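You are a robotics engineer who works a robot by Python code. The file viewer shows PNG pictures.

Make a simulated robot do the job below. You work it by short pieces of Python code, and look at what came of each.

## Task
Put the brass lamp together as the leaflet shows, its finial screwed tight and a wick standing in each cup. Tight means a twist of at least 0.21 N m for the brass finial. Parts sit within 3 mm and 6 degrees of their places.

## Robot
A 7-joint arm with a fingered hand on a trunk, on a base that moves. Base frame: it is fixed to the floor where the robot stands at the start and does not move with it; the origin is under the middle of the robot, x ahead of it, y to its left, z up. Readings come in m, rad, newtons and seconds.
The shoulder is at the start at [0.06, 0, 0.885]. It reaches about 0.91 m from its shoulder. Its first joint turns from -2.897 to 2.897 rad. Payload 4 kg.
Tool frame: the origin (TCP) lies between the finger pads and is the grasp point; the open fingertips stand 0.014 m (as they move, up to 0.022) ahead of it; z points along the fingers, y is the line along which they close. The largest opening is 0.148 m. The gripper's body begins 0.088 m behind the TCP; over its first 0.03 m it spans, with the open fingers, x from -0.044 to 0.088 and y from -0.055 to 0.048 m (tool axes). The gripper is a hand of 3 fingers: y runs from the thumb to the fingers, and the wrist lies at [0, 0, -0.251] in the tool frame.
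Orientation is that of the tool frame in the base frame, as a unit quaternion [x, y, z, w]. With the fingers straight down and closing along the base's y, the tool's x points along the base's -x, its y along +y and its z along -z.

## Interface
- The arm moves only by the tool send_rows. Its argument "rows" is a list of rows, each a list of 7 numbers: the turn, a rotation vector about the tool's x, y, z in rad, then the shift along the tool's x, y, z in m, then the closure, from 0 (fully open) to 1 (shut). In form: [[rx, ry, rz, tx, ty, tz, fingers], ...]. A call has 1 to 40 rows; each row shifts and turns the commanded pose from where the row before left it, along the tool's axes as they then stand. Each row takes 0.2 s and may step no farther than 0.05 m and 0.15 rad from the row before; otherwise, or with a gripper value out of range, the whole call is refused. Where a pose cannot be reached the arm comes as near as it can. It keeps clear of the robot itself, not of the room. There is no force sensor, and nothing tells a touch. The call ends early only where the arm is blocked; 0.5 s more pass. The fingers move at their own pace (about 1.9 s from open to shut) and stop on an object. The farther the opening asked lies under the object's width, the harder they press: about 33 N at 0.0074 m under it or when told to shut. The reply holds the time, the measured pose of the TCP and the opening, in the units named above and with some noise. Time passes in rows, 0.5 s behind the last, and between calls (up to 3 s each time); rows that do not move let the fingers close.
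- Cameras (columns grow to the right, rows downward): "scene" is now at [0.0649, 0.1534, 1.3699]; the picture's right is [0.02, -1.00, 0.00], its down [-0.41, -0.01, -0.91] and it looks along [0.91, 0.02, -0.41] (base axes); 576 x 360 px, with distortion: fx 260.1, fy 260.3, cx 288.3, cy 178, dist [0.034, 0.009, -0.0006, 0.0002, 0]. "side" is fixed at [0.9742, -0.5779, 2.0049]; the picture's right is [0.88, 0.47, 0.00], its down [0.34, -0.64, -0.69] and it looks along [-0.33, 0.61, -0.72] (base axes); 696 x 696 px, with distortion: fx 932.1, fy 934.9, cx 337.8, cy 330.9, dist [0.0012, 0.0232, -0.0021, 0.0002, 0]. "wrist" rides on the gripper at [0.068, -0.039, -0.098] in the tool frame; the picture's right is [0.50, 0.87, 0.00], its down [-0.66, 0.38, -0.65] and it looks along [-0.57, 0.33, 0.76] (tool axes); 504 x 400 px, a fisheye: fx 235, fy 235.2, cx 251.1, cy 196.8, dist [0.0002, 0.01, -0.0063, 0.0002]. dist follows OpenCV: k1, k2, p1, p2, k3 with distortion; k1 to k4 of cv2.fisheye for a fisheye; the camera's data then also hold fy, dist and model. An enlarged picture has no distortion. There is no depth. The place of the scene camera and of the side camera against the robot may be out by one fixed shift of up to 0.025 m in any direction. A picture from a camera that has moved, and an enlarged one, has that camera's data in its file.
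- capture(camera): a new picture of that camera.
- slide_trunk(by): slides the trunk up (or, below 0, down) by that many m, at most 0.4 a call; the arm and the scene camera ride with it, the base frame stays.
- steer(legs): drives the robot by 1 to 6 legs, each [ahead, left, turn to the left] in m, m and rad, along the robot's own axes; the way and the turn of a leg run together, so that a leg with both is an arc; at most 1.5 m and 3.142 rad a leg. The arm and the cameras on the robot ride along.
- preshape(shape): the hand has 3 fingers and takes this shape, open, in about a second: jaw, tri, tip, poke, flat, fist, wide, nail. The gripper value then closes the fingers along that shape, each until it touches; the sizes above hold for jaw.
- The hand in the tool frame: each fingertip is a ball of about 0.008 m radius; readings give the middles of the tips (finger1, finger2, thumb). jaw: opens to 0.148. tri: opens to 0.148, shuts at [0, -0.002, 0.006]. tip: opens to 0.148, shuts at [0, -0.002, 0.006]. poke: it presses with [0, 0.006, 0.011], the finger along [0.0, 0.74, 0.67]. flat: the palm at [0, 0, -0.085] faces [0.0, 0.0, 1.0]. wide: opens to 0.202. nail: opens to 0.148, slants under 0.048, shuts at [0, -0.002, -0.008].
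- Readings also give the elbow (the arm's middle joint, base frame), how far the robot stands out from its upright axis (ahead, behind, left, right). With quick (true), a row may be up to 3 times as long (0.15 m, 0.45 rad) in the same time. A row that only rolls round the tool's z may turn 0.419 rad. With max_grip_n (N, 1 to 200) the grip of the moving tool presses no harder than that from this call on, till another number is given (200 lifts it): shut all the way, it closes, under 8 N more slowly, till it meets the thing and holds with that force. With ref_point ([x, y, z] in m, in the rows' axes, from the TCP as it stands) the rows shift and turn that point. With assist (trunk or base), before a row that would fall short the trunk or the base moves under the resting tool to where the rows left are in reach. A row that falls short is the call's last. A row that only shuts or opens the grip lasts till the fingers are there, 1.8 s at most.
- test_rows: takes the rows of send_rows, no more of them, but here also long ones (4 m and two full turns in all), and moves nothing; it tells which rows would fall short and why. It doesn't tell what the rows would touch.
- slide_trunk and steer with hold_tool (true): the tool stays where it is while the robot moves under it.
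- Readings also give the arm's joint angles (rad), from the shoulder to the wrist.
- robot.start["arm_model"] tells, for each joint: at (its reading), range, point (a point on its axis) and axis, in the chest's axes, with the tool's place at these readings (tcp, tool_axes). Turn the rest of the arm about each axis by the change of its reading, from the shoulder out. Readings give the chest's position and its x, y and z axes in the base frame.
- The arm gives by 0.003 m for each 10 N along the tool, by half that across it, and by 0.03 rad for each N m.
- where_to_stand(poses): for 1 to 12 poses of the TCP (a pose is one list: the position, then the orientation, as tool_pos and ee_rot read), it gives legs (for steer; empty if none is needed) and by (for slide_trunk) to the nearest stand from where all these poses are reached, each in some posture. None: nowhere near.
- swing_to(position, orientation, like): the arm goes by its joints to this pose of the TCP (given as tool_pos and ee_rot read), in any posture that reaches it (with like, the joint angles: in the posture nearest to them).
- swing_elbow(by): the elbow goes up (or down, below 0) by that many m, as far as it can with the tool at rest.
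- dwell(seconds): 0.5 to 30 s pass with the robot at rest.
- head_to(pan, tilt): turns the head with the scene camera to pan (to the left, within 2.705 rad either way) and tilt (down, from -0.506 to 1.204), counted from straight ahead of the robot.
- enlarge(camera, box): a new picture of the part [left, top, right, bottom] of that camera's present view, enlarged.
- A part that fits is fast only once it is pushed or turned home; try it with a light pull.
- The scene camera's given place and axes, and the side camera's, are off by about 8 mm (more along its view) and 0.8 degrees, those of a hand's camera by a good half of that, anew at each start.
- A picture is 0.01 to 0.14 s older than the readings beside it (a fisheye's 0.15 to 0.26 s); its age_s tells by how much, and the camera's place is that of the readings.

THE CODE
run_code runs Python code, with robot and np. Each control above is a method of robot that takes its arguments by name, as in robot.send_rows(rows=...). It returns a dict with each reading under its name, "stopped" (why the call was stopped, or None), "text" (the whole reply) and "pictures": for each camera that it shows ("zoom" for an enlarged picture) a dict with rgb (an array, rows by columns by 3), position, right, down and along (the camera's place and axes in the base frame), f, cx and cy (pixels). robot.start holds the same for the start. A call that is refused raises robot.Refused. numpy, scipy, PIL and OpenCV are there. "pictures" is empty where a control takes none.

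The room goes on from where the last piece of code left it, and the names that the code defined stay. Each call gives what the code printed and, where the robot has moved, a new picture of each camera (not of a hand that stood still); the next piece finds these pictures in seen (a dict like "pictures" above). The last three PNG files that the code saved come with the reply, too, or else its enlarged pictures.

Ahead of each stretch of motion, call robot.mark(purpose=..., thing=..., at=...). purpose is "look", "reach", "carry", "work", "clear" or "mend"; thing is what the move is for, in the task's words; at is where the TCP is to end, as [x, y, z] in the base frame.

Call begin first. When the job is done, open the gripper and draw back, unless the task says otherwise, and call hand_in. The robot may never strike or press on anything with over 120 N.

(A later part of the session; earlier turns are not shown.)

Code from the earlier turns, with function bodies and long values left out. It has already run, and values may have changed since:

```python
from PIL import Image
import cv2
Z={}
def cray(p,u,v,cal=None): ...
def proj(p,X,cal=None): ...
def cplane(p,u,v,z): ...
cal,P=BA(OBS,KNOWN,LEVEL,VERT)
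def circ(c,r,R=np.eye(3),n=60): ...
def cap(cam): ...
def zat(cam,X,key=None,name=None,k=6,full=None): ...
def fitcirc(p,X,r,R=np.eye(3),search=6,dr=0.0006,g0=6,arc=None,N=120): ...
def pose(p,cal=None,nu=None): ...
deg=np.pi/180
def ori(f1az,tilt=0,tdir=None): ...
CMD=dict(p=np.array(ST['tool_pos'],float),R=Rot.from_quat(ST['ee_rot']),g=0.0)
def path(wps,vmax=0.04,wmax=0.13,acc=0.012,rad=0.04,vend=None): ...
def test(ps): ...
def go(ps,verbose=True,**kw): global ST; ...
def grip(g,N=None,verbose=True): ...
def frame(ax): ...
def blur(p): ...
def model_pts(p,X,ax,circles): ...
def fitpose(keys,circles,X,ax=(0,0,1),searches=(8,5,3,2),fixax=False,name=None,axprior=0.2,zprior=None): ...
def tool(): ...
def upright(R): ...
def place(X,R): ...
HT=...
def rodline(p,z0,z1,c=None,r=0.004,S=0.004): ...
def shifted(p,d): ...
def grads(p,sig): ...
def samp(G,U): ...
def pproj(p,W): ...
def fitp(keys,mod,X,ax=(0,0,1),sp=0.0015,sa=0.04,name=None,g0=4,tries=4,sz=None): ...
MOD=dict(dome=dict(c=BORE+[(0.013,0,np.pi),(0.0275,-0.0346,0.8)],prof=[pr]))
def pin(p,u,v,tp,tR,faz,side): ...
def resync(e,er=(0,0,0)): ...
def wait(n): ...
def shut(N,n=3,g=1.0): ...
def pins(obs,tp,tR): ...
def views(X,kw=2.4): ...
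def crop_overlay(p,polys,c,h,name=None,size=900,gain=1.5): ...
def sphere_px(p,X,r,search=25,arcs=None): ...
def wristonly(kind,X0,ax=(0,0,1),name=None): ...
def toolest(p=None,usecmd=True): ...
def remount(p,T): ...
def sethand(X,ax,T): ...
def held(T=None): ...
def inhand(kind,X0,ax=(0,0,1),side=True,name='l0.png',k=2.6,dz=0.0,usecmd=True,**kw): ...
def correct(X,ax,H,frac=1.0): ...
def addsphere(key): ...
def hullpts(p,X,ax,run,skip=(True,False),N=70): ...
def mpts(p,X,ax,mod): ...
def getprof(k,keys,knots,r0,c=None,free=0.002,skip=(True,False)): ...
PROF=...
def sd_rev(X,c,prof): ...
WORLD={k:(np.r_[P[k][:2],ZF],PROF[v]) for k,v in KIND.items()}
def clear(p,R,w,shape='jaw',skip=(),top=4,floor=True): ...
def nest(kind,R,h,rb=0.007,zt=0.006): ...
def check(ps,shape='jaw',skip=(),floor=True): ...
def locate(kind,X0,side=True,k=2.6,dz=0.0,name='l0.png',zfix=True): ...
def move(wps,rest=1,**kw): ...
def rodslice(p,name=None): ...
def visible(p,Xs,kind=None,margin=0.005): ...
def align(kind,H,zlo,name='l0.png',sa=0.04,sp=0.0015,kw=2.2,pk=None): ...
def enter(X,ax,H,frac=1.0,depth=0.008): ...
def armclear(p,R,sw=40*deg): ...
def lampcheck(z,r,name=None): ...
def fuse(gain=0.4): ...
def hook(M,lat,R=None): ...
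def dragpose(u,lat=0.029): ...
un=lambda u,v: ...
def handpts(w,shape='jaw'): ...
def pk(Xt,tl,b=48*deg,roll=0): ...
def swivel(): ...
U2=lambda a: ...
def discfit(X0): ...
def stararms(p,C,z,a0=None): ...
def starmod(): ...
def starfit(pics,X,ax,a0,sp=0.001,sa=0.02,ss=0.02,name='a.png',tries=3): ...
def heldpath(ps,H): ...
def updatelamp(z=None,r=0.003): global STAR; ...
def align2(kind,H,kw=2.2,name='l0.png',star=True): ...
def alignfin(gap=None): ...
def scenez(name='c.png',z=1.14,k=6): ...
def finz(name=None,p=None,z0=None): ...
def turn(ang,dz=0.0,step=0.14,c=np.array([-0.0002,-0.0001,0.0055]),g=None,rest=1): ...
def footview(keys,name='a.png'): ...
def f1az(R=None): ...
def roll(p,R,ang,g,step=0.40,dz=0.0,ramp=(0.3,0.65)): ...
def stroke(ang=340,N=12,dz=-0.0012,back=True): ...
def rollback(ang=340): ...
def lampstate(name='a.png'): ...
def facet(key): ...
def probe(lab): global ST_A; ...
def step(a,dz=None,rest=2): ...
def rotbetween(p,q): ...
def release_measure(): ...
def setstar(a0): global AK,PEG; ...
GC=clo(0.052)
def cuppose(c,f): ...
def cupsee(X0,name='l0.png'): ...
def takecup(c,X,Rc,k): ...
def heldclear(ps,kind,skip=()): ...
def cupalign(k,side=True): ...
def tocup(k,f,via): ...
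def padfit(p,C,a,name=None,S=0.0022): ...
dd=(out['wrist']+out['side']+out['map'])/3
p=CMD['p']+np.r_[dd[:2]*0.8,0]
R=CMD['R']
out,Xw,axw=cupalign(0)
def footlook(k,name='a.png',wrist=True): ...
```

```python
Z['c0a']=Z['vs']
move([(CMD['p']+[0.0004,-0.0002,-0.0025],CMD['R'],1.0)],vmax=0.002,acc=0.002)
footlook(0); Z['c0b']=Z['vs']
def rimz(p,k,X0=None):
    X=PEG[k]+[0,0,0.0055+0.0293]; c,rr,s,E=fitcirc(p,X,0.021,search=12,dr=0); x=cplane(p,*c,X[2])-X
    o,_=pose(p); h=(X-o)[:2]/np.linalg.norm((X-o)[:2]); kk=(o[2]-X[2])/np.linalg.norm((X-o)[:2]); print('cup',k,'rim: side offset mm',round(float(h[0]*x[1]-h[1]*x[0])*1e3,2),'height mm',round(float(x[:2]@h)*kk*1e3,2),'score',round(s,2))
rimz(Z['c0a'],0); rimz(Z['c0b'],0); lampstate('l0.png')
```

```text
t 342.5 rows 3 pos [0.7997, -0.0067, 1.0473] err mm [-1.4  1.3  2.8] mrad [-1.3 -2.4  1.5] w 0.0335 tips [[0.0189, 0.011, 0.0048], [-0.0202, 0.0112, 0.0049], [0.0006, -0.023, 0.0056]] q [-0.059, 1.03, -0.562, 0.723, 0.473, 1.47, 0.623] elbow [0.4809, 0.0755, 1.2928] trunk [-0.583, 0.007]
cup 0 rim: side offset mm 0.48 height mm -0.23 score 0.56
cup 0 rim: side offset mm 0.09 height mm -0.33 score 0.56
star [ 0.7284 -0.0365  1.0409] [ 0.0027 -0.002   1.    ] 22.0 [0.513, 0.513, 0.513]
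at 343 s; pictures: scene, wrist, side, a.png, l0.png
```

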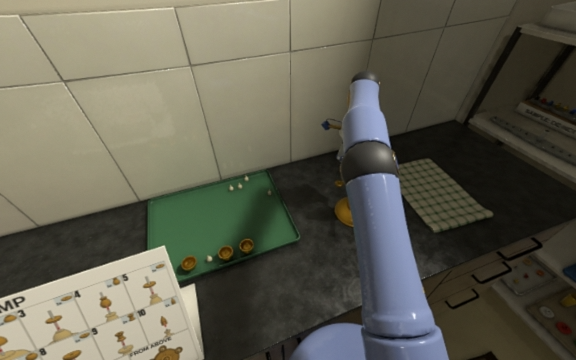

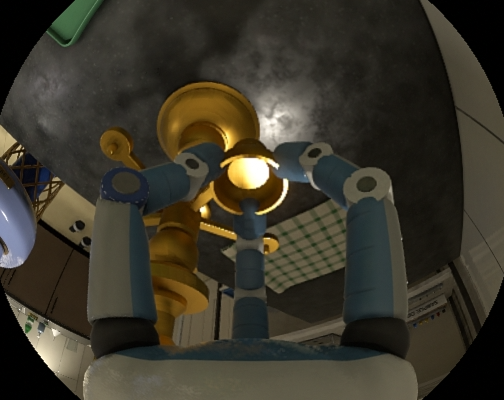

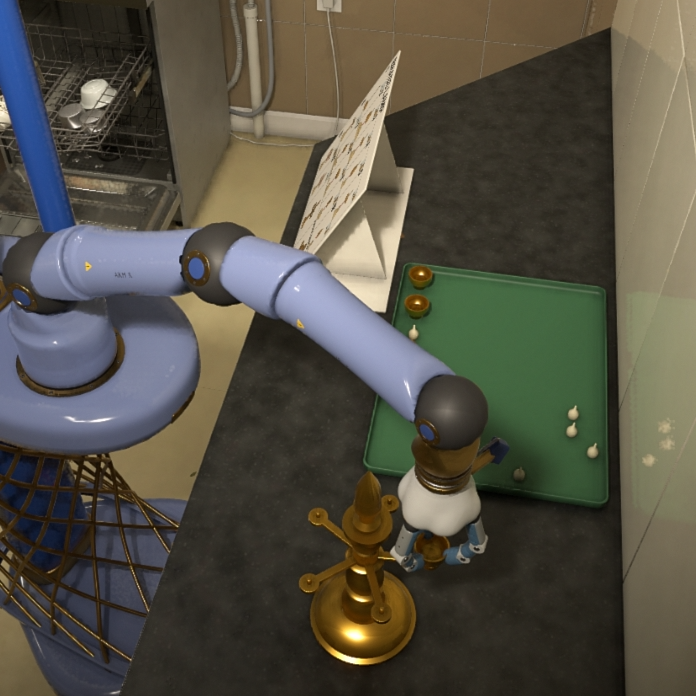

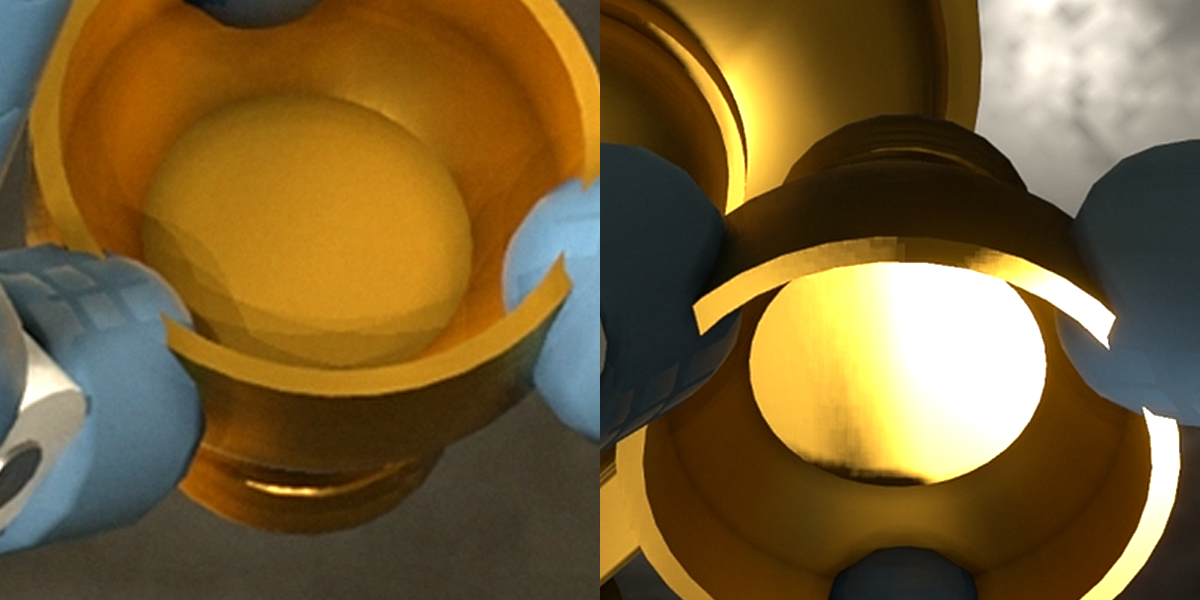

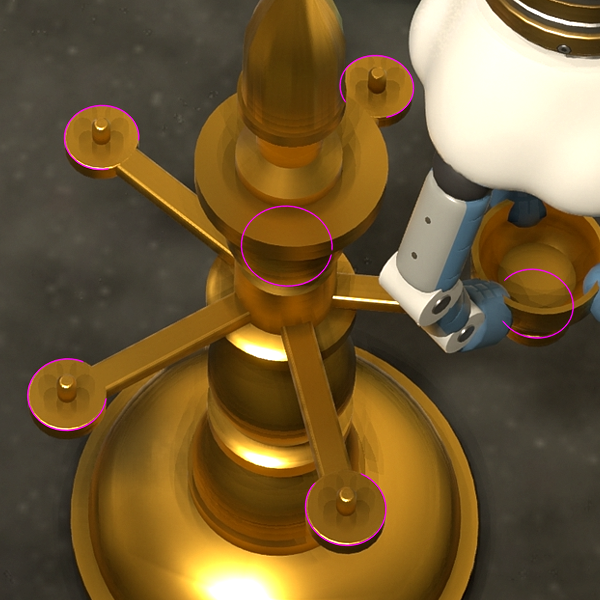

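```python
robot.mark(purpose="work", thing="first cup (step 11)", at=[float(a) for a in CMD['p']])
move([(CMD['p']+[0,0,0.0052],CMD['R'],1.0)],vmax=0.003,acc=0.003)
footlook(0); rimz(Z['vs'],0)
```

```text
t 343.6 rows 4 pos [0.8012, -0.0069, 1.0481] err mm [ 0.1  1.1 -1.6] mrad [0.  0.2 1.5] w 0.0334 tips [[0.0189, 0.011, 0.0048], [-0.0202, 0.0112, 0.0049], [0.0006, -0.023, 0.0056]] q [-0.058, 1.028, -0.562, 0.721, 0.471, 1.475, 0.623] elbow [0.4837, 0.0722, 1.2961] trunk [-0.583, 0.007]
cup 0 rim: side offset mm -0.07 height mm 1.22 score 0.54
at 344 s; pictures: scene, wrist, side, a.png
```

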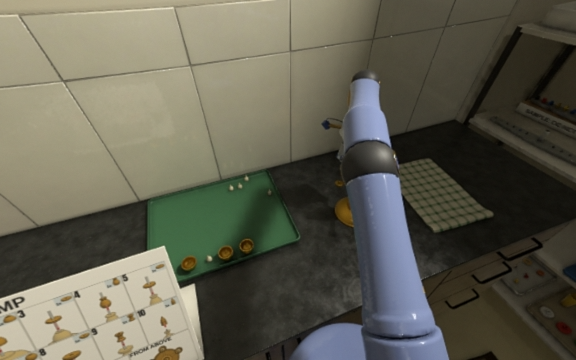

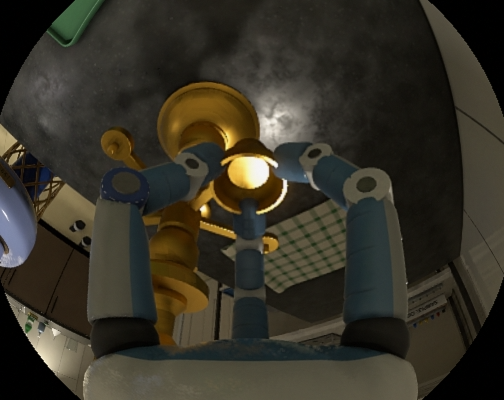

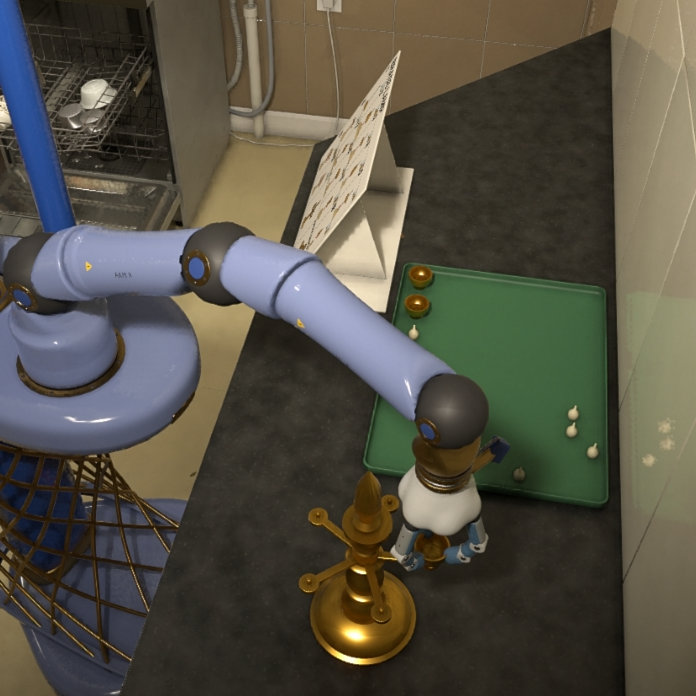

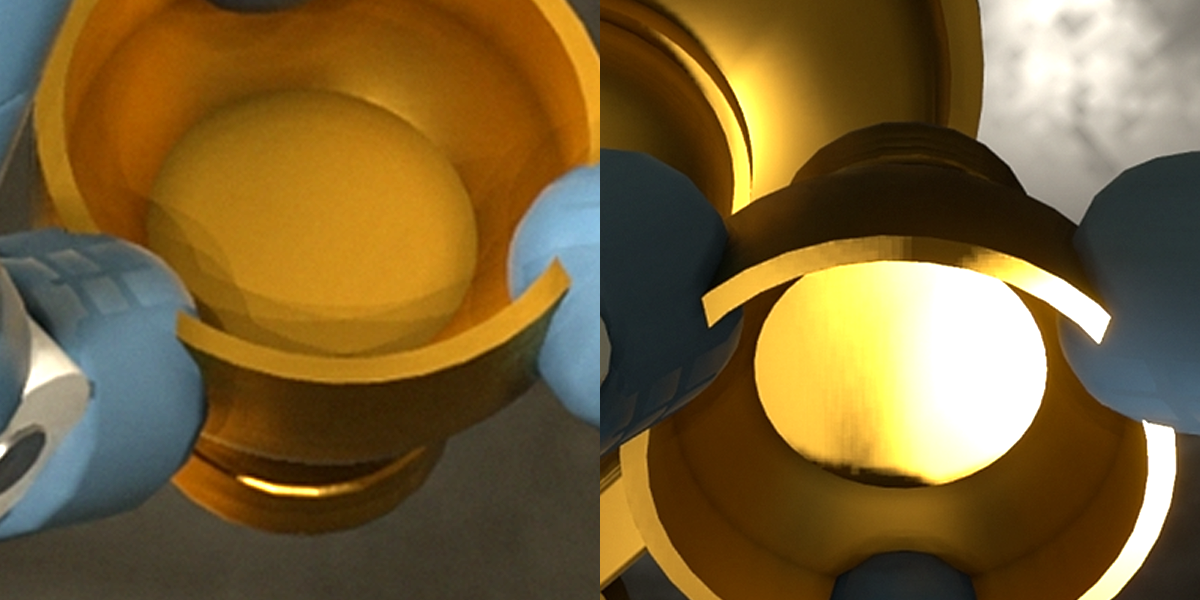

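```python
move([(CMD['p']-[0,0,0.0082],CMD['R'],1.0)],vmax=0.003,acc=0.003)
footlook(0); rimz(Z['vs'],0); lampstate('l0.png')
```

```text
t 344.6 rows 5 pos [0.799, -0.0066, 1.0464] err mm [-2.1  1.4  4.9] mrad [ 0.  -6.2  1.5] w 0.0334 tips [[0.0189, 0.011, 0.0048], [-0.0192, 0.0107, 0.0053], [0.0006, -0.023, 0.0056]] q [-0.079, 1.026, -0.602, 0.745, 0.504, 1.463, 0.607] elbow [0.486, 0.0788, 1.2977] trunk [-0.583, 0.007]
cup 0 rim: side offset mm 0.31 height mm 0.42 score 0.6
star [ 0.7283 -0.0363  1.0405] [ 0.0032 -0.003   1.    ] 22.3 [0.508, 0.507, 0.507]
at 345 s; pictures: scene, wrist, side, a.png, l0.png
```

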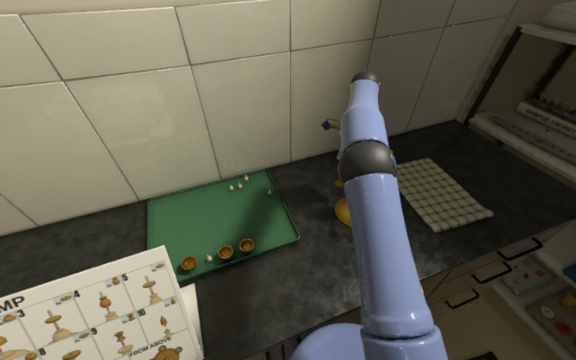

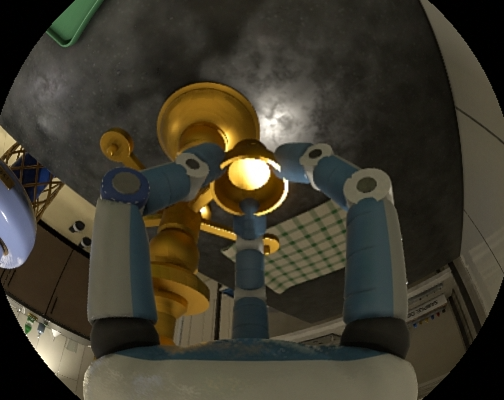

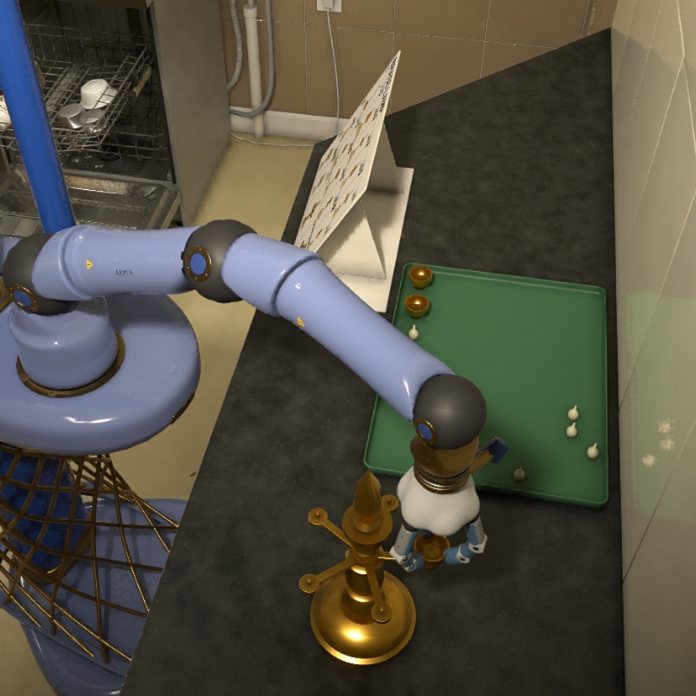

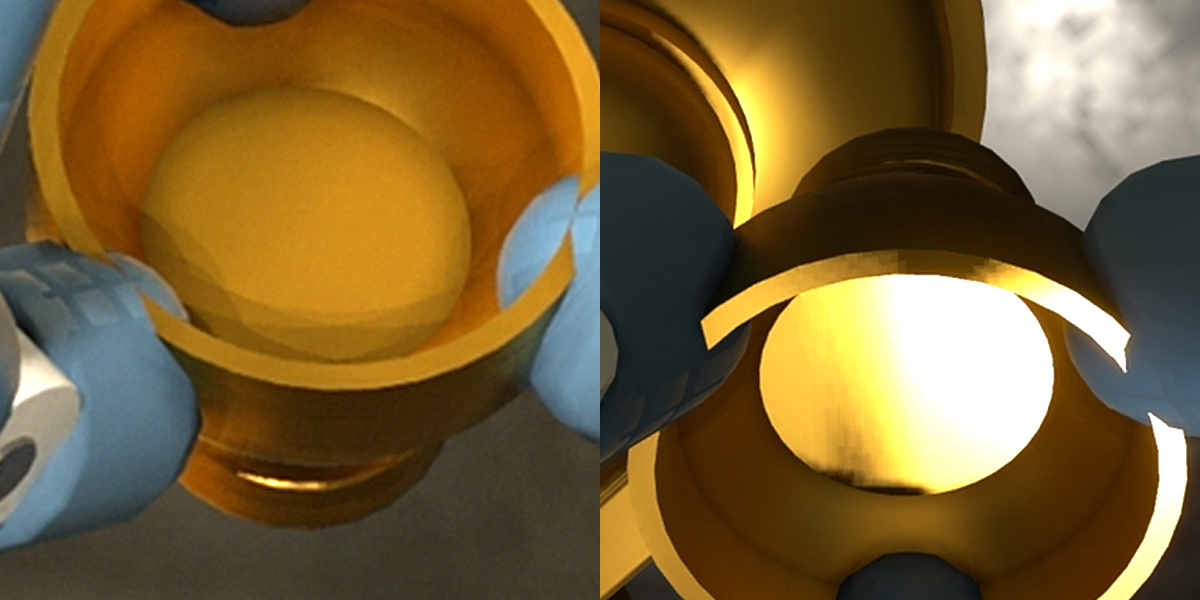

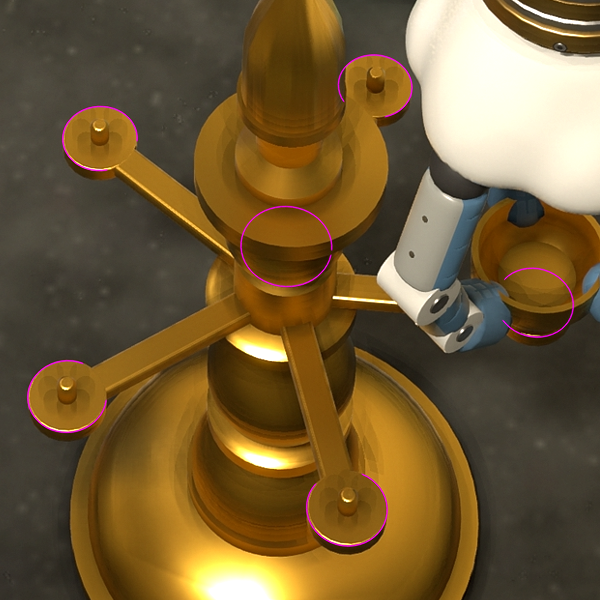

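```python
def cupdone(k): WORLD['L_cup%d'%k]=(PEG[k]+[0,0,0.0055],PROF['cup'])
def nextcup(k,c,f,via,name,relax=0.002):
    robot.mark(purpose="clear", thing="cup (step 11)", at=[float(a) for a in CMD['p']+[0,0,0.035]])
    go([(CMD['p']+[0,0,relax],CMD['R'],1.0),(CMD['p']+[0,0,relax],CMD['R'],GC)],max_grip_n=200); cupdone(k)
    return reachcup(c,f,via,name)
def reachcup(c,f,via,name,f0=None):
    G,Rc=cuppose(c,f); p0=CMD['p'].copy(); f0=f1az() if f0 is None else f0
    pts=[p0+[0,0,0.033]]+[np.array(v) for v in via]+[G+[0,0,0.10],G+[0,0,0.024]]; L=np.r_[0,np.cumsum([np.linalg.norm(b-a) for a,b in zip(pts[:-1],pts[1:])])]; u=np.clip((L-L[1]*0.6)/(L[-2]-L[1]*0.6),0,1)
    wps=[(q,ori((f0+(f-f0)*a)*deg),GC) for q,a in zip(pts,u)]; wps[0]=wps[0]+(0.016,)
    ps=path(wps,vmax=0.042,wmax=0.145,acc=0.009,rad=0.05); ps+=[ps[-1]]
    m=check(ps); print('arm',min(armclear(p,R,25*deg) for p,R,g in ps)); r=test(ps+[(G,Rc,GC)])
    if not('every row' in r['text'] and m>3): print('NOT RUN'); return None,Rc
    robot.mark(purpose="reach", thing=name, at=list(map(float,G)))
    go(ps); fuse(); return cupsee(P['cup'+c]),Rc
X,Rc=nextcup(0,'D',24,[(0.79,0.07,1.082)],"second cup (step 11)",relax=0.0045)
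s=zat('side',PEG[0]+[0,0,0.03],'vs',k=6); rimz(s,0); footlook(0,wrist=False)
```

```text
t 346.2 rows 2 pos [0.7992, -0.007, 1.0462] err mm [-1.9  1.   0.2] mrad [0.  0.2 1.5] w 0.0512 tips [[0.0292, 0.0172, 0.006], [-0.0284, 0.0165, 0.006], [-0.0004, -0.0337, 0.0059]] q [-0.073, 1.028, -0.6, 0.737, 0.504, 1.471, 0.607] elbow [0.485, 0.0806, 1.2954] trunk [-0.583, 0.007]
rows 19 reach 0.6518 [('L_cup0', (3.6, 'th.0', 0)), ('L_dish', (12.5, 'f2.1', 3)), ('cupD', (15.4, 'f1.0', 17)), ('L_fin', (16.9, 'palm', 0)), ('L_spool', (21.0, 'f2.1', 3))]
arm 139
every row is in reach
fingertips at the last pose, as now bent (base frame): [[0.632, 0.355, 0.887], [0.598, 0.308, 0.887], [0.574, 0.362, 0.887]]
t 350.3 rows 19 pos [0.6016, 0.3417, 0.9187] err mm [-1.2  1.   0.2] mrad [-2.7 -3.6  0. ] w 0.0514 tips [[0.0292, 0.0172, 0.006], [-0.0284, 0.0165, 0.006], [-0.0004, -0.0337, 0.0059]] q [-0.915, 0.775, -0.497, 1.667, 0.471, 0.82, 0.84] elbow [0.3547, 0.2707, 1.3635] trunk [-0.583, 0.007]
resync [-1.6  0.   0.2] [-2.2 -2.9  1.3]
fit [0.6039 0.3414 0.8918] [0.001 0.001 1.   ] [0.89, 0.89, 0.89]
seen - map [ 1.1  0.6 -1. ]
cup 0 rim: side offset mm 0.28 height mm -0.17 score 0.89
at 350 s; pictures: scene, wrist, side, l0.png, a.png
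```

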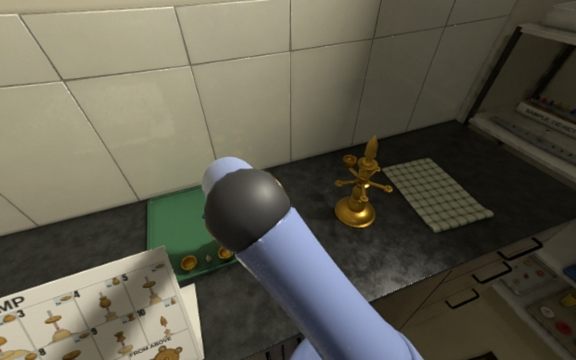

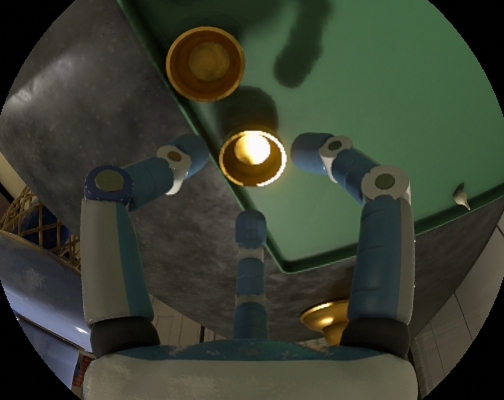

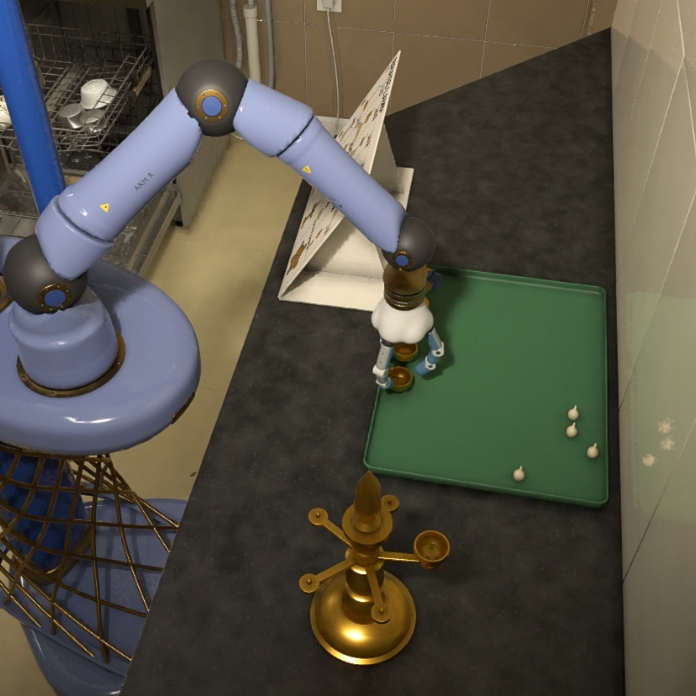

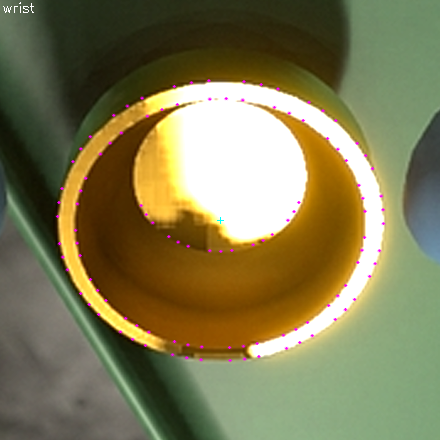

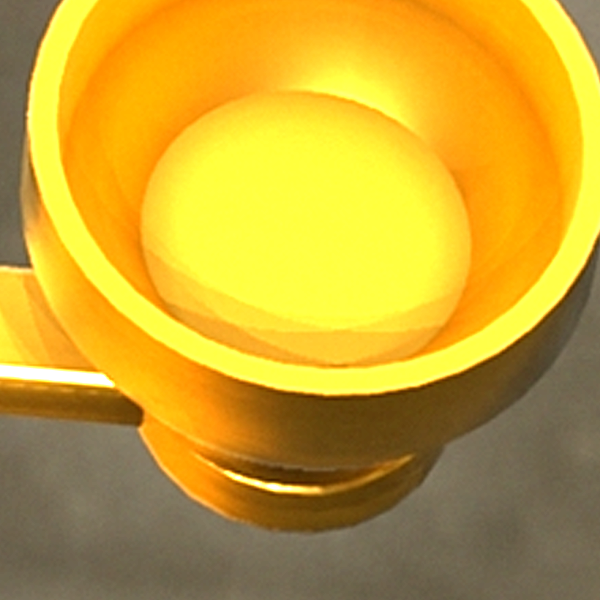

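```python
import inspect
r=takecup('D',X+[0,0,0.0008],Rc,4); print(r)
if r: ps,ok=tocup(4,-65,[(0.60,0.20,1.075),(0.595,0.03,1.088),(0.60,-0.10,1.088),(0.69,-0.185,1.085),(0.765,-0.145,1.078)]); print(ok)
```

```text
t 351.5 rows 5 pos [0.6034, 0.3419, 0.8946] err mm [-0.5  0.5 -0.9] mrad [-0.9 -2.7  0. ] w 0.0514 tips [[0.0292, 0.0172, 0.006], [-0.0284, 0.0165, 0.006], [-0.0004, -0.0337, 0.0059]] q [-0.895, 0.824, -0.473, 1.656, 0.49, 0.782, 0.829] elbow [0.3583, 0.2744, 1.3529] trunk [-0.583, 0.007]
t 353.0 rows 2 pos [0.6034, 0.3418, 0.8946] err mm [-0.5  0.4 -0.9] mrad [-0.9 -2.7  0. ] w 0.0371 tips [[0.0227, 0.0126, 0.0063], [-0.0236, 0.0126, 0.0059], [-0.0003, -0.0262, 0.0057]] q [-0.895, 0.822, -0.473, 1.656, 0.49, 0.782, 0.827] elbow [0.3608, 0.2764, 1.3554] trunk [-0.583, 0.007]
t 353.6 rows 1 pos [0.6034, 0.3419, 0.8946] err mm [-0.5  0.5 -0.9] mrad [-0.9 -2.7  0. ] w 0.0364 tips [[0.0218, 0.0132, 0.0055], [-0.0236, 0.0126, 0.0059], [-0.0002, -0.025, 0.0052]] q [-0.895, 0.822, -0.473, 1.656, 0.49, 0.782, 0.827] elbow [0.3608, 0.2764, 1.3554] trunk [-0.583, 0.007]
t 354.9 rows 5 pos [0.6033, 0.3417, 0.9105] err mm [-0.6  0.3 -1. ] mrad [-2.7 -3.6  0. ] w 0.0364 tips [[0.0218, 0.0132, 0.0055], [-0.0236, 0.0126, 0.0059], [-0.0005, -0.0258, 0.0047]] q [-0.906, 0.791, -0.485, 1.66, 0.475, 0.808, 0.838] elbow [0.3565, 0.2731, 1.3597] trunk [-0.583, 0.007]
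fit [0.6034 0.3415 0.9088] [-0.009 -0.012  1.   ] [0.816, 0.815, 0.815, 0.815]
in hand [-0.0002  0.0001  0.0028] [-0.015  0.003 -1.   ]
(array([0.6034, 0.3415, 0.9088]), array([-0.0086, -0.0118,  0.9999]))
rows 30 reach 0.6543 [('L_fin', (19.4, 'palm', 28)), ('L_dish', (20.0, 'f2.1', 28)), ('L_pad4', (22.6, 'f1.0', 28)), ('cupC', (29.4, 'th.1', 0)), ('L_arm4_4', (30.6, 'f2.0', 28))]
held part clears 4.0 ('L_pad4', 28)
arm 138
every row is in reach
fingertips at the last pose, as now bent (base frame): [[0.79, -0.117, 1.057], [0.753, -0.092, 1.057], [0.794, -0.074, 1.057]]
True
at 355 s; pictures: scene, wrist, side, l0.png
```

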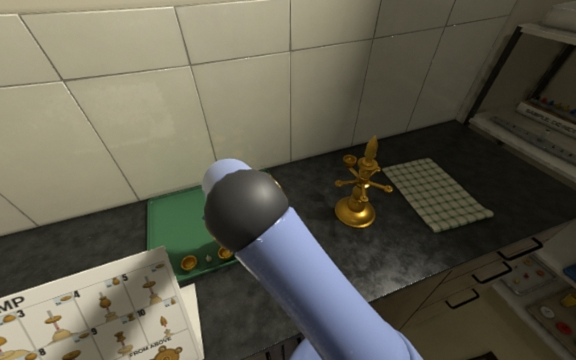

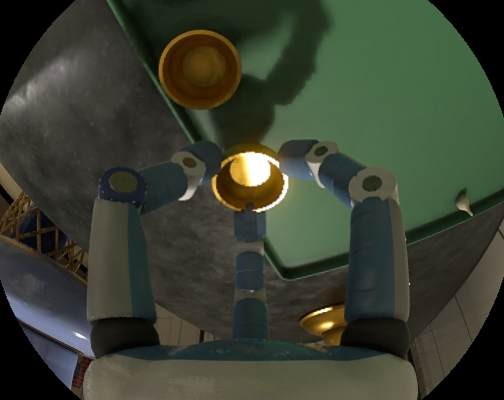

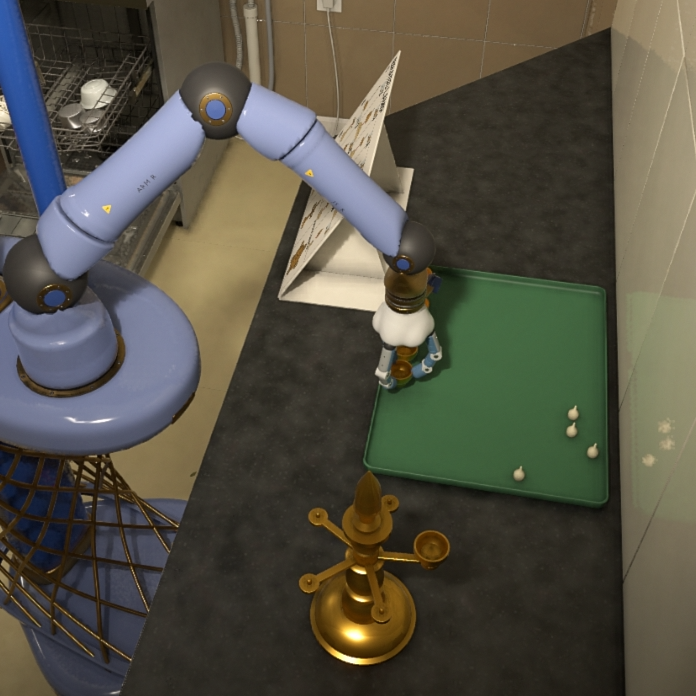

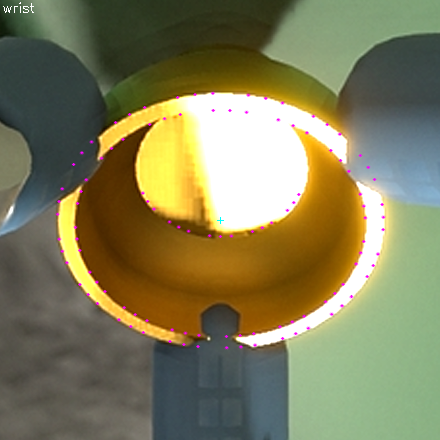

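```python
go(ps,max_grip_n=10); fuse(); out,Xw,axw=cupalign(4,side=False); print(Xw,CMD['p'])
```

```text
t 361.0 rows 30 pos [0.7779, -0.0945, 1.062] err mm [-1.   1.4 -1.9] mrad [-0.5 -3.1  5.9] w 0.0374 tips [[0.0219, 0.0127, 0.0056], [-0.0236, 0.0126, 0.0059], [0.0, -0.0257, 0.0054]] q [0.03, 1.072, -0.824, 0.682, 0.7, 1.581, 1.665] elbow [0.488, 0.0392, 1.2881] trunk [-0.583, 0.007]
resync [-1.1  1.2 -1.1] [ 0.3 -2.2  6.6]
fit [ 0.7781 -0.0946  1.0599] [ 0.018 -0.013  1.   ] [0.711, 0.71, 0.71]
in hand [0.     0.0003 0.003 ] [ 0.008  0.003 -1.   ]
pad in wrist points 74 shift mm [ 1.3 -0. ] score 0.52
{'wrist': [2.4, -1.7, -10.7], 'map': [1.1, -1.7, -10.7]} axis [ 0.018 -0.013]
[ 0.7781 -0.0946  1.0599] [ 0.7785 -0.0954  1.0634]
at 361 s; pictures: scene, wrist, side, l1.png
```

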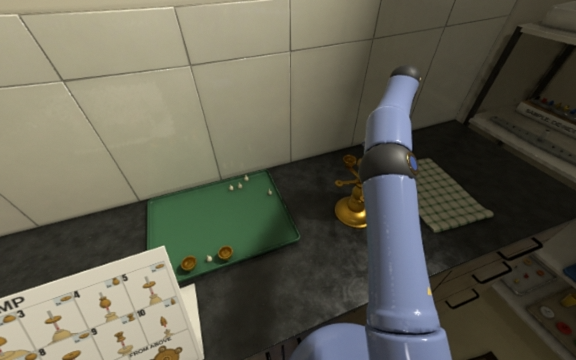

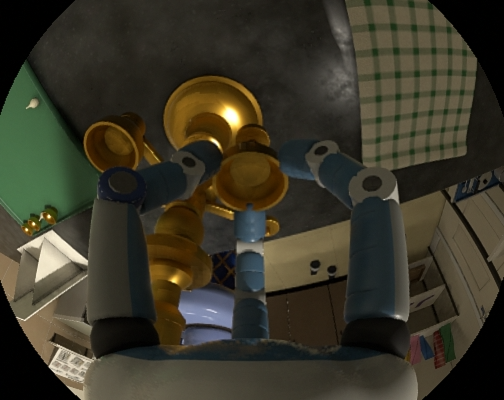

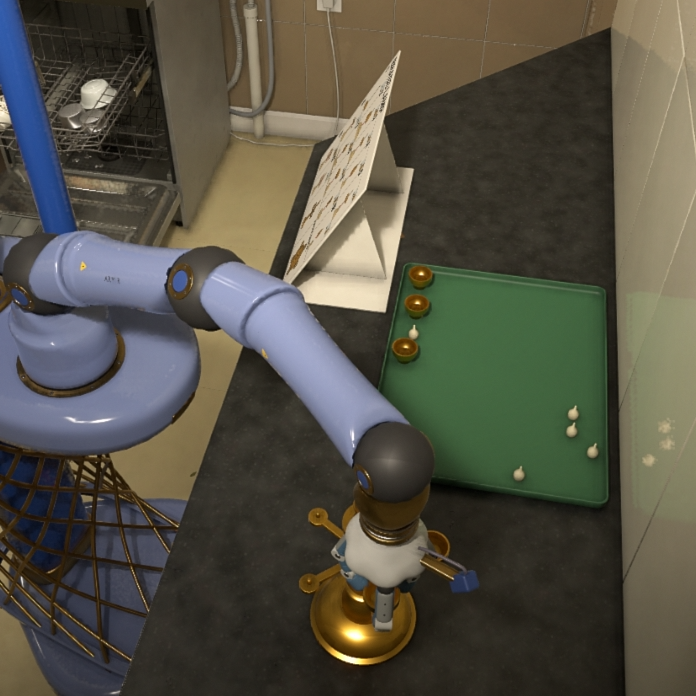

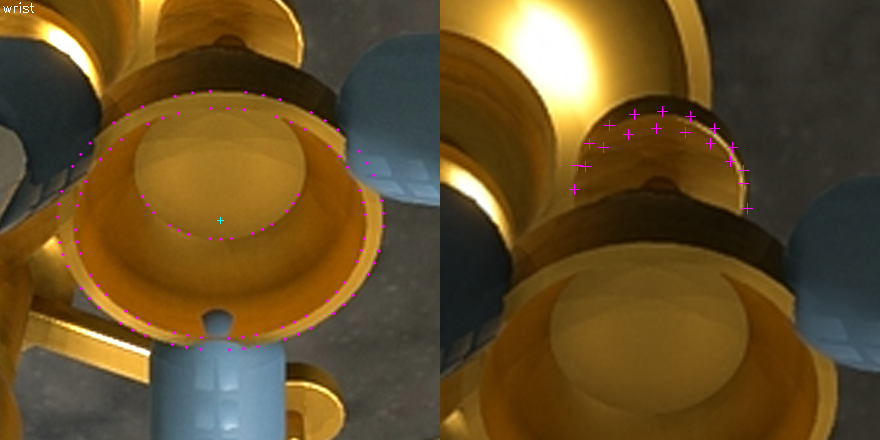

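```python
print(PROF['pad'])
w=zat('wrist',PEG[4]+[0,0,0.012],'vw',k=5); T=toolest(w); w=remount(w,T)
C=PEG[4]
ims=[crop_overlay(w,[],proj(w,C+[0,0,0.008]),170,size=800,gain=1.4)]
ov=[(circ(C+[0,0,0.0055],0.012),(255,0,255)),(circ(C,0.012),(0,255,255)),(circ(C+[0,0,0.0134],0.003),(0,255,0)),(circ(Xw-axw*HT['cup'],0.0117),(255,255,255))]
ims.append(crop_overlay(w,ov,proj(w,C+[0,0,0.008]),170,size=800,gain=1.4)); Image.fromarray(np.hstack(ims)).save('a.png')
```

```text
[(0.012, 0), (0.012, 0.0055), (0.0022, 0.0056), (0.0022, 0.0134)]
at 361 s; pictures: a.png
```

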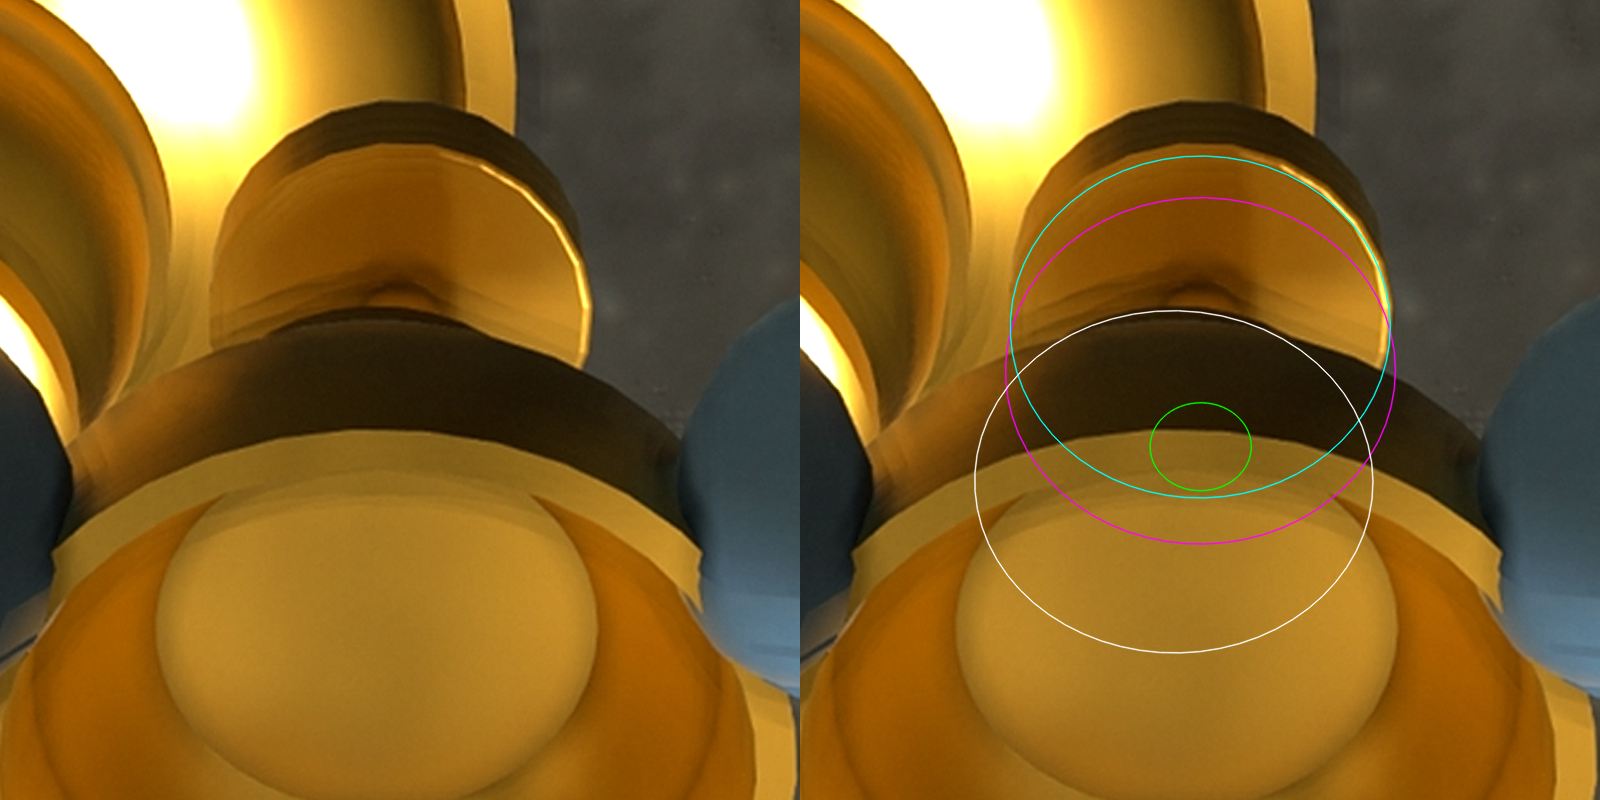

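```python
print({k:(v[0].round(4),v[1]) for k,v in WORLD.items() if k.startswith('L_') and 'arm' not in k and 'pad' not in k})
print(MOD['cup'])
T=toolest(cap('wrist'))
ims=[]
for X0,r,k in ((PEG[0]+[0,0,0.0348],0.021,5),(PEG[3]+[0,0,0.0055],0.012,6),(PEG[4]+[0,0,0.0055],0.012,6)):
    w=remount(zat('wrist',X0,'vw',k=k),T); ims.append(crop_overlay(w,[(circ(X0,r),(255,0,255))],proj(w,X0),200,size=550,gain=1.3))
Image.fromarray(np.hstack(ims)).save('a.png')
```

```text
{'L_dome': (array([ 0.728 , -0.036 ,  0.8999]), [(0.0277, 0), (0.027, 0.01), (0.025, 0.0165), (0.017, 0.0285), (0.013, 0.032), (0.013, 0.0345)]), 'L_disc1': (array([ 0.728 , -0.036 ,  0.9344]), [(0.012, 0), (0.024, 0.0024), (0.024, 0.0078), (0.012, 0.0102)]), 'L_vase': (array([ 0.7282, -0.036 ,  0.9445]), [(0.016, 0), (0.0207, 0.007), (0.0232, 0.014), (0.024, 0.021), (0.0229, 0.028), (0.0185, 0.036), (0.011, 0.05), (0.015, 0.056), (0.015, 0.06)]), 'L_disc2': (array([ 0.7282, -0.036 ,  1.0045]), [(0.012, 0), (0.024, 0.0024), (0.024, 0.0078), (0.012, 0.0102)]), 'L_hub': (array([ 0.7282, -0.0364,  1.0144]), [(0.0162, 0), (0.0162, 0.024), (0.014, 0.0263)]), 'L_ball': (array([ 0.728 , -0.036 ,  1.0404]), [(0.011, 0), (0.0162, 0.005), (0.0185, 0.01), (0.019, 0.0152), (0.0185, 0.0204), (0.0162, 0.0254), (0.011, 0.0304)]), 'L_dish': (array([ 0.728 , -0.036 ,  1.0705]), [(0.012, 0), (0.029, 0.011), (0.029, 0.0192)]), 'L_spool': (array([ 0.728 , -0.036 ,  1.0888]), [(0.016, 0), (0.016, 0.0055), (0.01, 0.012), (0.01, 0.026), (0.016, 0.033), (0.016, 0.0383)]), 'L_fin': (array([ 0.7281, -0.0361,  1.1263]), [(0.0147, 0), (0.0145, 0.017), (0.014, 0.029), (0.0112, 0.04), (0.0013, 0.0622)]), 'L_cup0': (array([ 0.8004, -0.0068,  1.0199]), [(0.0117, 0), (0.0117, 0.008), (0.018, 0.014), (0.021, 0.021), (0.021, 0.0293)])}
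{'c': [(0.021, 0, 3.141592653589793), (0.0187, 0, 3.141592653589793), (np.float64(0.011799999999999996), np.float64(-0.013999999999999993), -1.3)]}
at 361 s; pictures: a.png
```

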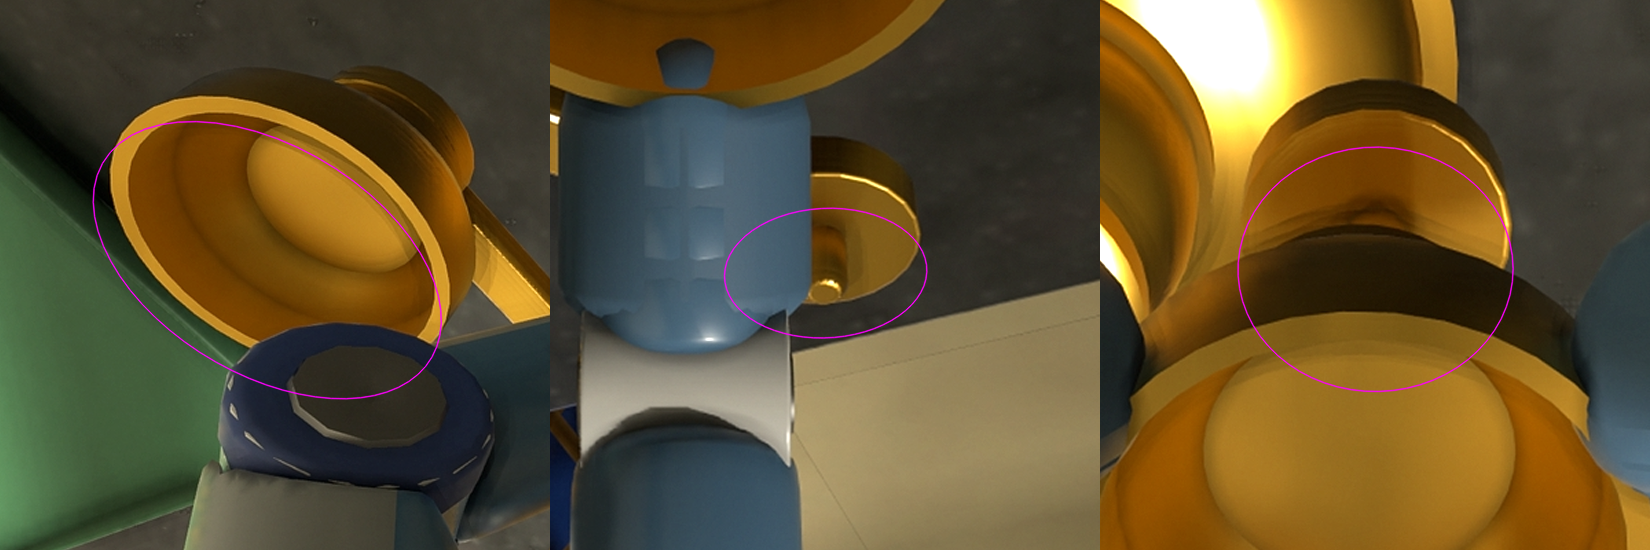

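```python
def rays(items,T,name='a.png'):
    out=[];ims=[]
    for X0,r,k,arc,srch in items:
        w=remount(zat('wrist',X0,'vw',k=k),T); c,rr,s,E=fitcirc(w,X0,r,search=srch,dr=0.0006,arc=arc); o,d=cray(w,*c); d=d/np.linalg.norm(d); out.append((X0,o,d,rr/r))
        im=crop_overlay(w,[],proj(w,X0),200,size=500,gain=1.3); kk=500/400; c0=proj(w,X0)
        for e in E[::2]: cv2.circle(im,tuple(int(round(a)) for a in (e-c0)*kk+250),1,(255,0,255),-1)
        ims.append(im); print(X0.round(4),'shift',((cplane(w,*c,X0[2])-X0)*1e3).round(1),'r',round(rr*1e3,2),'score',round(s,2),'dist',round(np.linalg.norm(X0-o),4),'dir',d.round(2))
    Image.fromarray(np.hstack(ims)).save(name); return out
rs=rays([(PEG[0]+[0.002,0,0.0348-0.002],0.021,5,None,25),(PEG[3]+[0.003,0,0.0055-0.003],0.012,6,(-2.9,0.1),20),(PEG[4]+[0.0035,0,0.0055],0.012,6,(-1.8,1.6),12)],T)
```

```text
[ 0.8024 -0.0068  1.0472] shift [ 0.6 -2.1  0. ] r 20.55 score 0.71 dist 0.1578 dir [-0.36  0.59 -0.72]
[ 0.6902 -0.1028  1.0169] shift [-0.3  0.5  0. ] r 11.95 score 0.88 dist 0.2209 dir [-0.76 -0.   -0.65]
[ 0.7821 -0.0959  1.0199] shift [ 0.3 -0.2  0. ] r 11.5 score 0.72 dist 0.1596 dir [-0.48  0.04 -0.88]
at 361 s; pictures: a.png
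```

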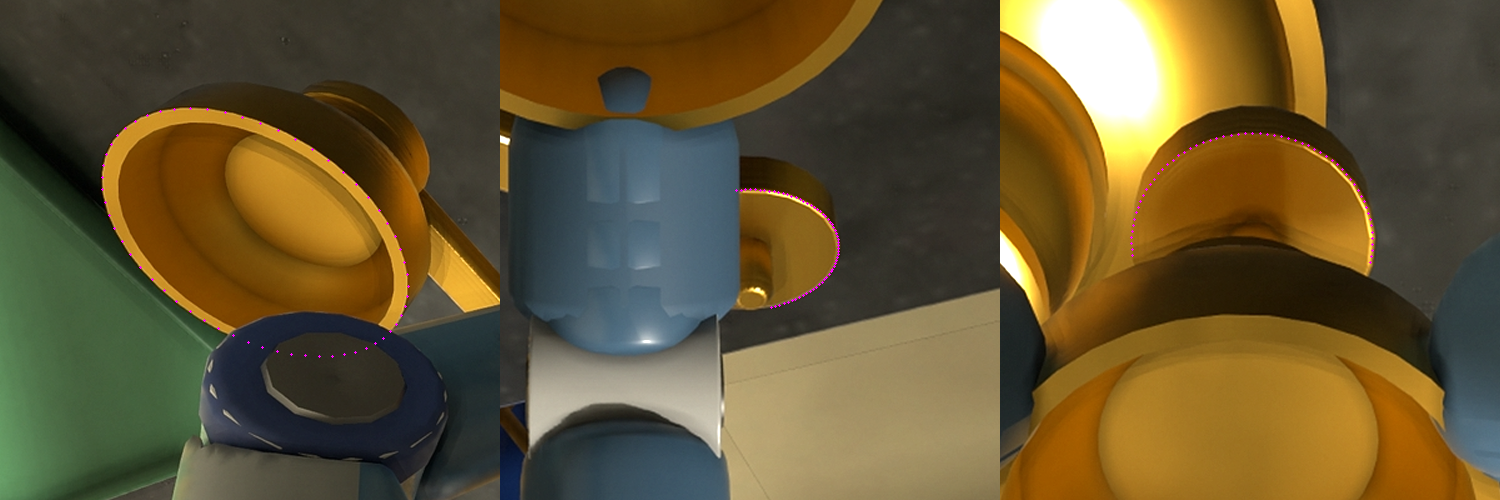

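```python
move([(CMD['p']+[0.0024,-0.0016,-0.0045],CMD['R'],1.0)],vmax=0.004,acc=0.003,rest=1,max_grip_n=8)
def solve(rs):
    A=[];b=[]
    for X0,o,d in rs:
        Pm=np.eye(3)-np.outer(d,d); A.append(Pm); b.append(Pm@(o-X0))
    A=np.vstack(A);b=np.concatenate(b); x=np.linalg.lstsq(A,b,rcond=None)[0]; print('lamp offset mm',(x*1e3).round(1),'res',((A@x-b)*1e3).round(1)); return x
def heldfit():
    Xh,axh=held(); w=zat('wrist',Xh-[0,0,0.015],'vw',k=2.0); T=toolest(w); w=remount(w,T)
    Xw,axw=fitp([w],MOD['cup'],Xh,axh,sa=0.02,sp=0.001,sz=0.0006,tries=3,name='l1.png'); sethand(Xw,axw,T); return Xw,axw,T
Xw,axw,T=heldfit(); off=np.array([0.0016,-0.0001,-0.0038])
tr=[PEG[0]+[0,0,0.0348],PEG[3]+[0,0,0.0055],PEG[4]+[0,0,0.0055]]
rs=rays([(tr[0]+off,0.021,5,None,14),(tr[1]+off,0.012,6,(-2.9,0.1),14),(tr[2]+off,0.012,6,(-1.5,1.3),12)],T)
off=solve([(a,r[1],r[2]) for a,r in zip(tr,rs)]); print('foot to pad',((tr[2]+off-(Xw-axw*HT['cup']))*1e3).round(1))
```

```text
t 361.7 rows 3 pos [0.7788, -0.0963, 1.0585] err mm [-2.1  0.7 -0.4] mrad [-0.6 -2.7  4.6] w 0.0366 tips [[0.0215, 0.0127, 0.0065], [-0.0236, 0.0126, 0.0059], [0.0, -0.0257, 0.0054]] q [0.044, 1.091, -0.819, 0.651, 0.705, 1.585, 1.674] elbow [0.4868, 0.0403, 1.2819] trunk [-0.583, 0.007]
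fit [ 0.7803 -0.0966  1.0561] [ 0.018 -0.     1.   ] [0.71, 0.71, 0.709]
in hand [ 0.0003 -0.0001  0.0027] [ 0.001 -0.008 -1.   ]
[ 0.802  -0.0069  1.0454] shift [-2.1 -0.3  0. ] r 20.75 score 0.69 dist 0.1582 dir [-0.38  0.61 -0.7 ]
[ 0.6888 -0.1029  1.0161] shift [-3.3 -0.1  0. ] r 12.1 score 0.82 dist 0.2213 dir [-0.78  0.   -0.62]
[ 0.7802 -0.096   1.0161] shift [ 1.4 -1.4  0. ] r 11.35 score 0.73 dist 0.1613 dir [-0.49  0.04 -0.87]
lamp offset mm [ 1.3 -1.1 -2.7] res [ 1.1  0.5 -0.2  0.6 -0.9 -0.8 -1.8  0.4  1. ]
foot to pad [ 0.2 -0.4 -9.7]
at 362 s; pictures: scene, wrist, side, l1.png, a.png
```

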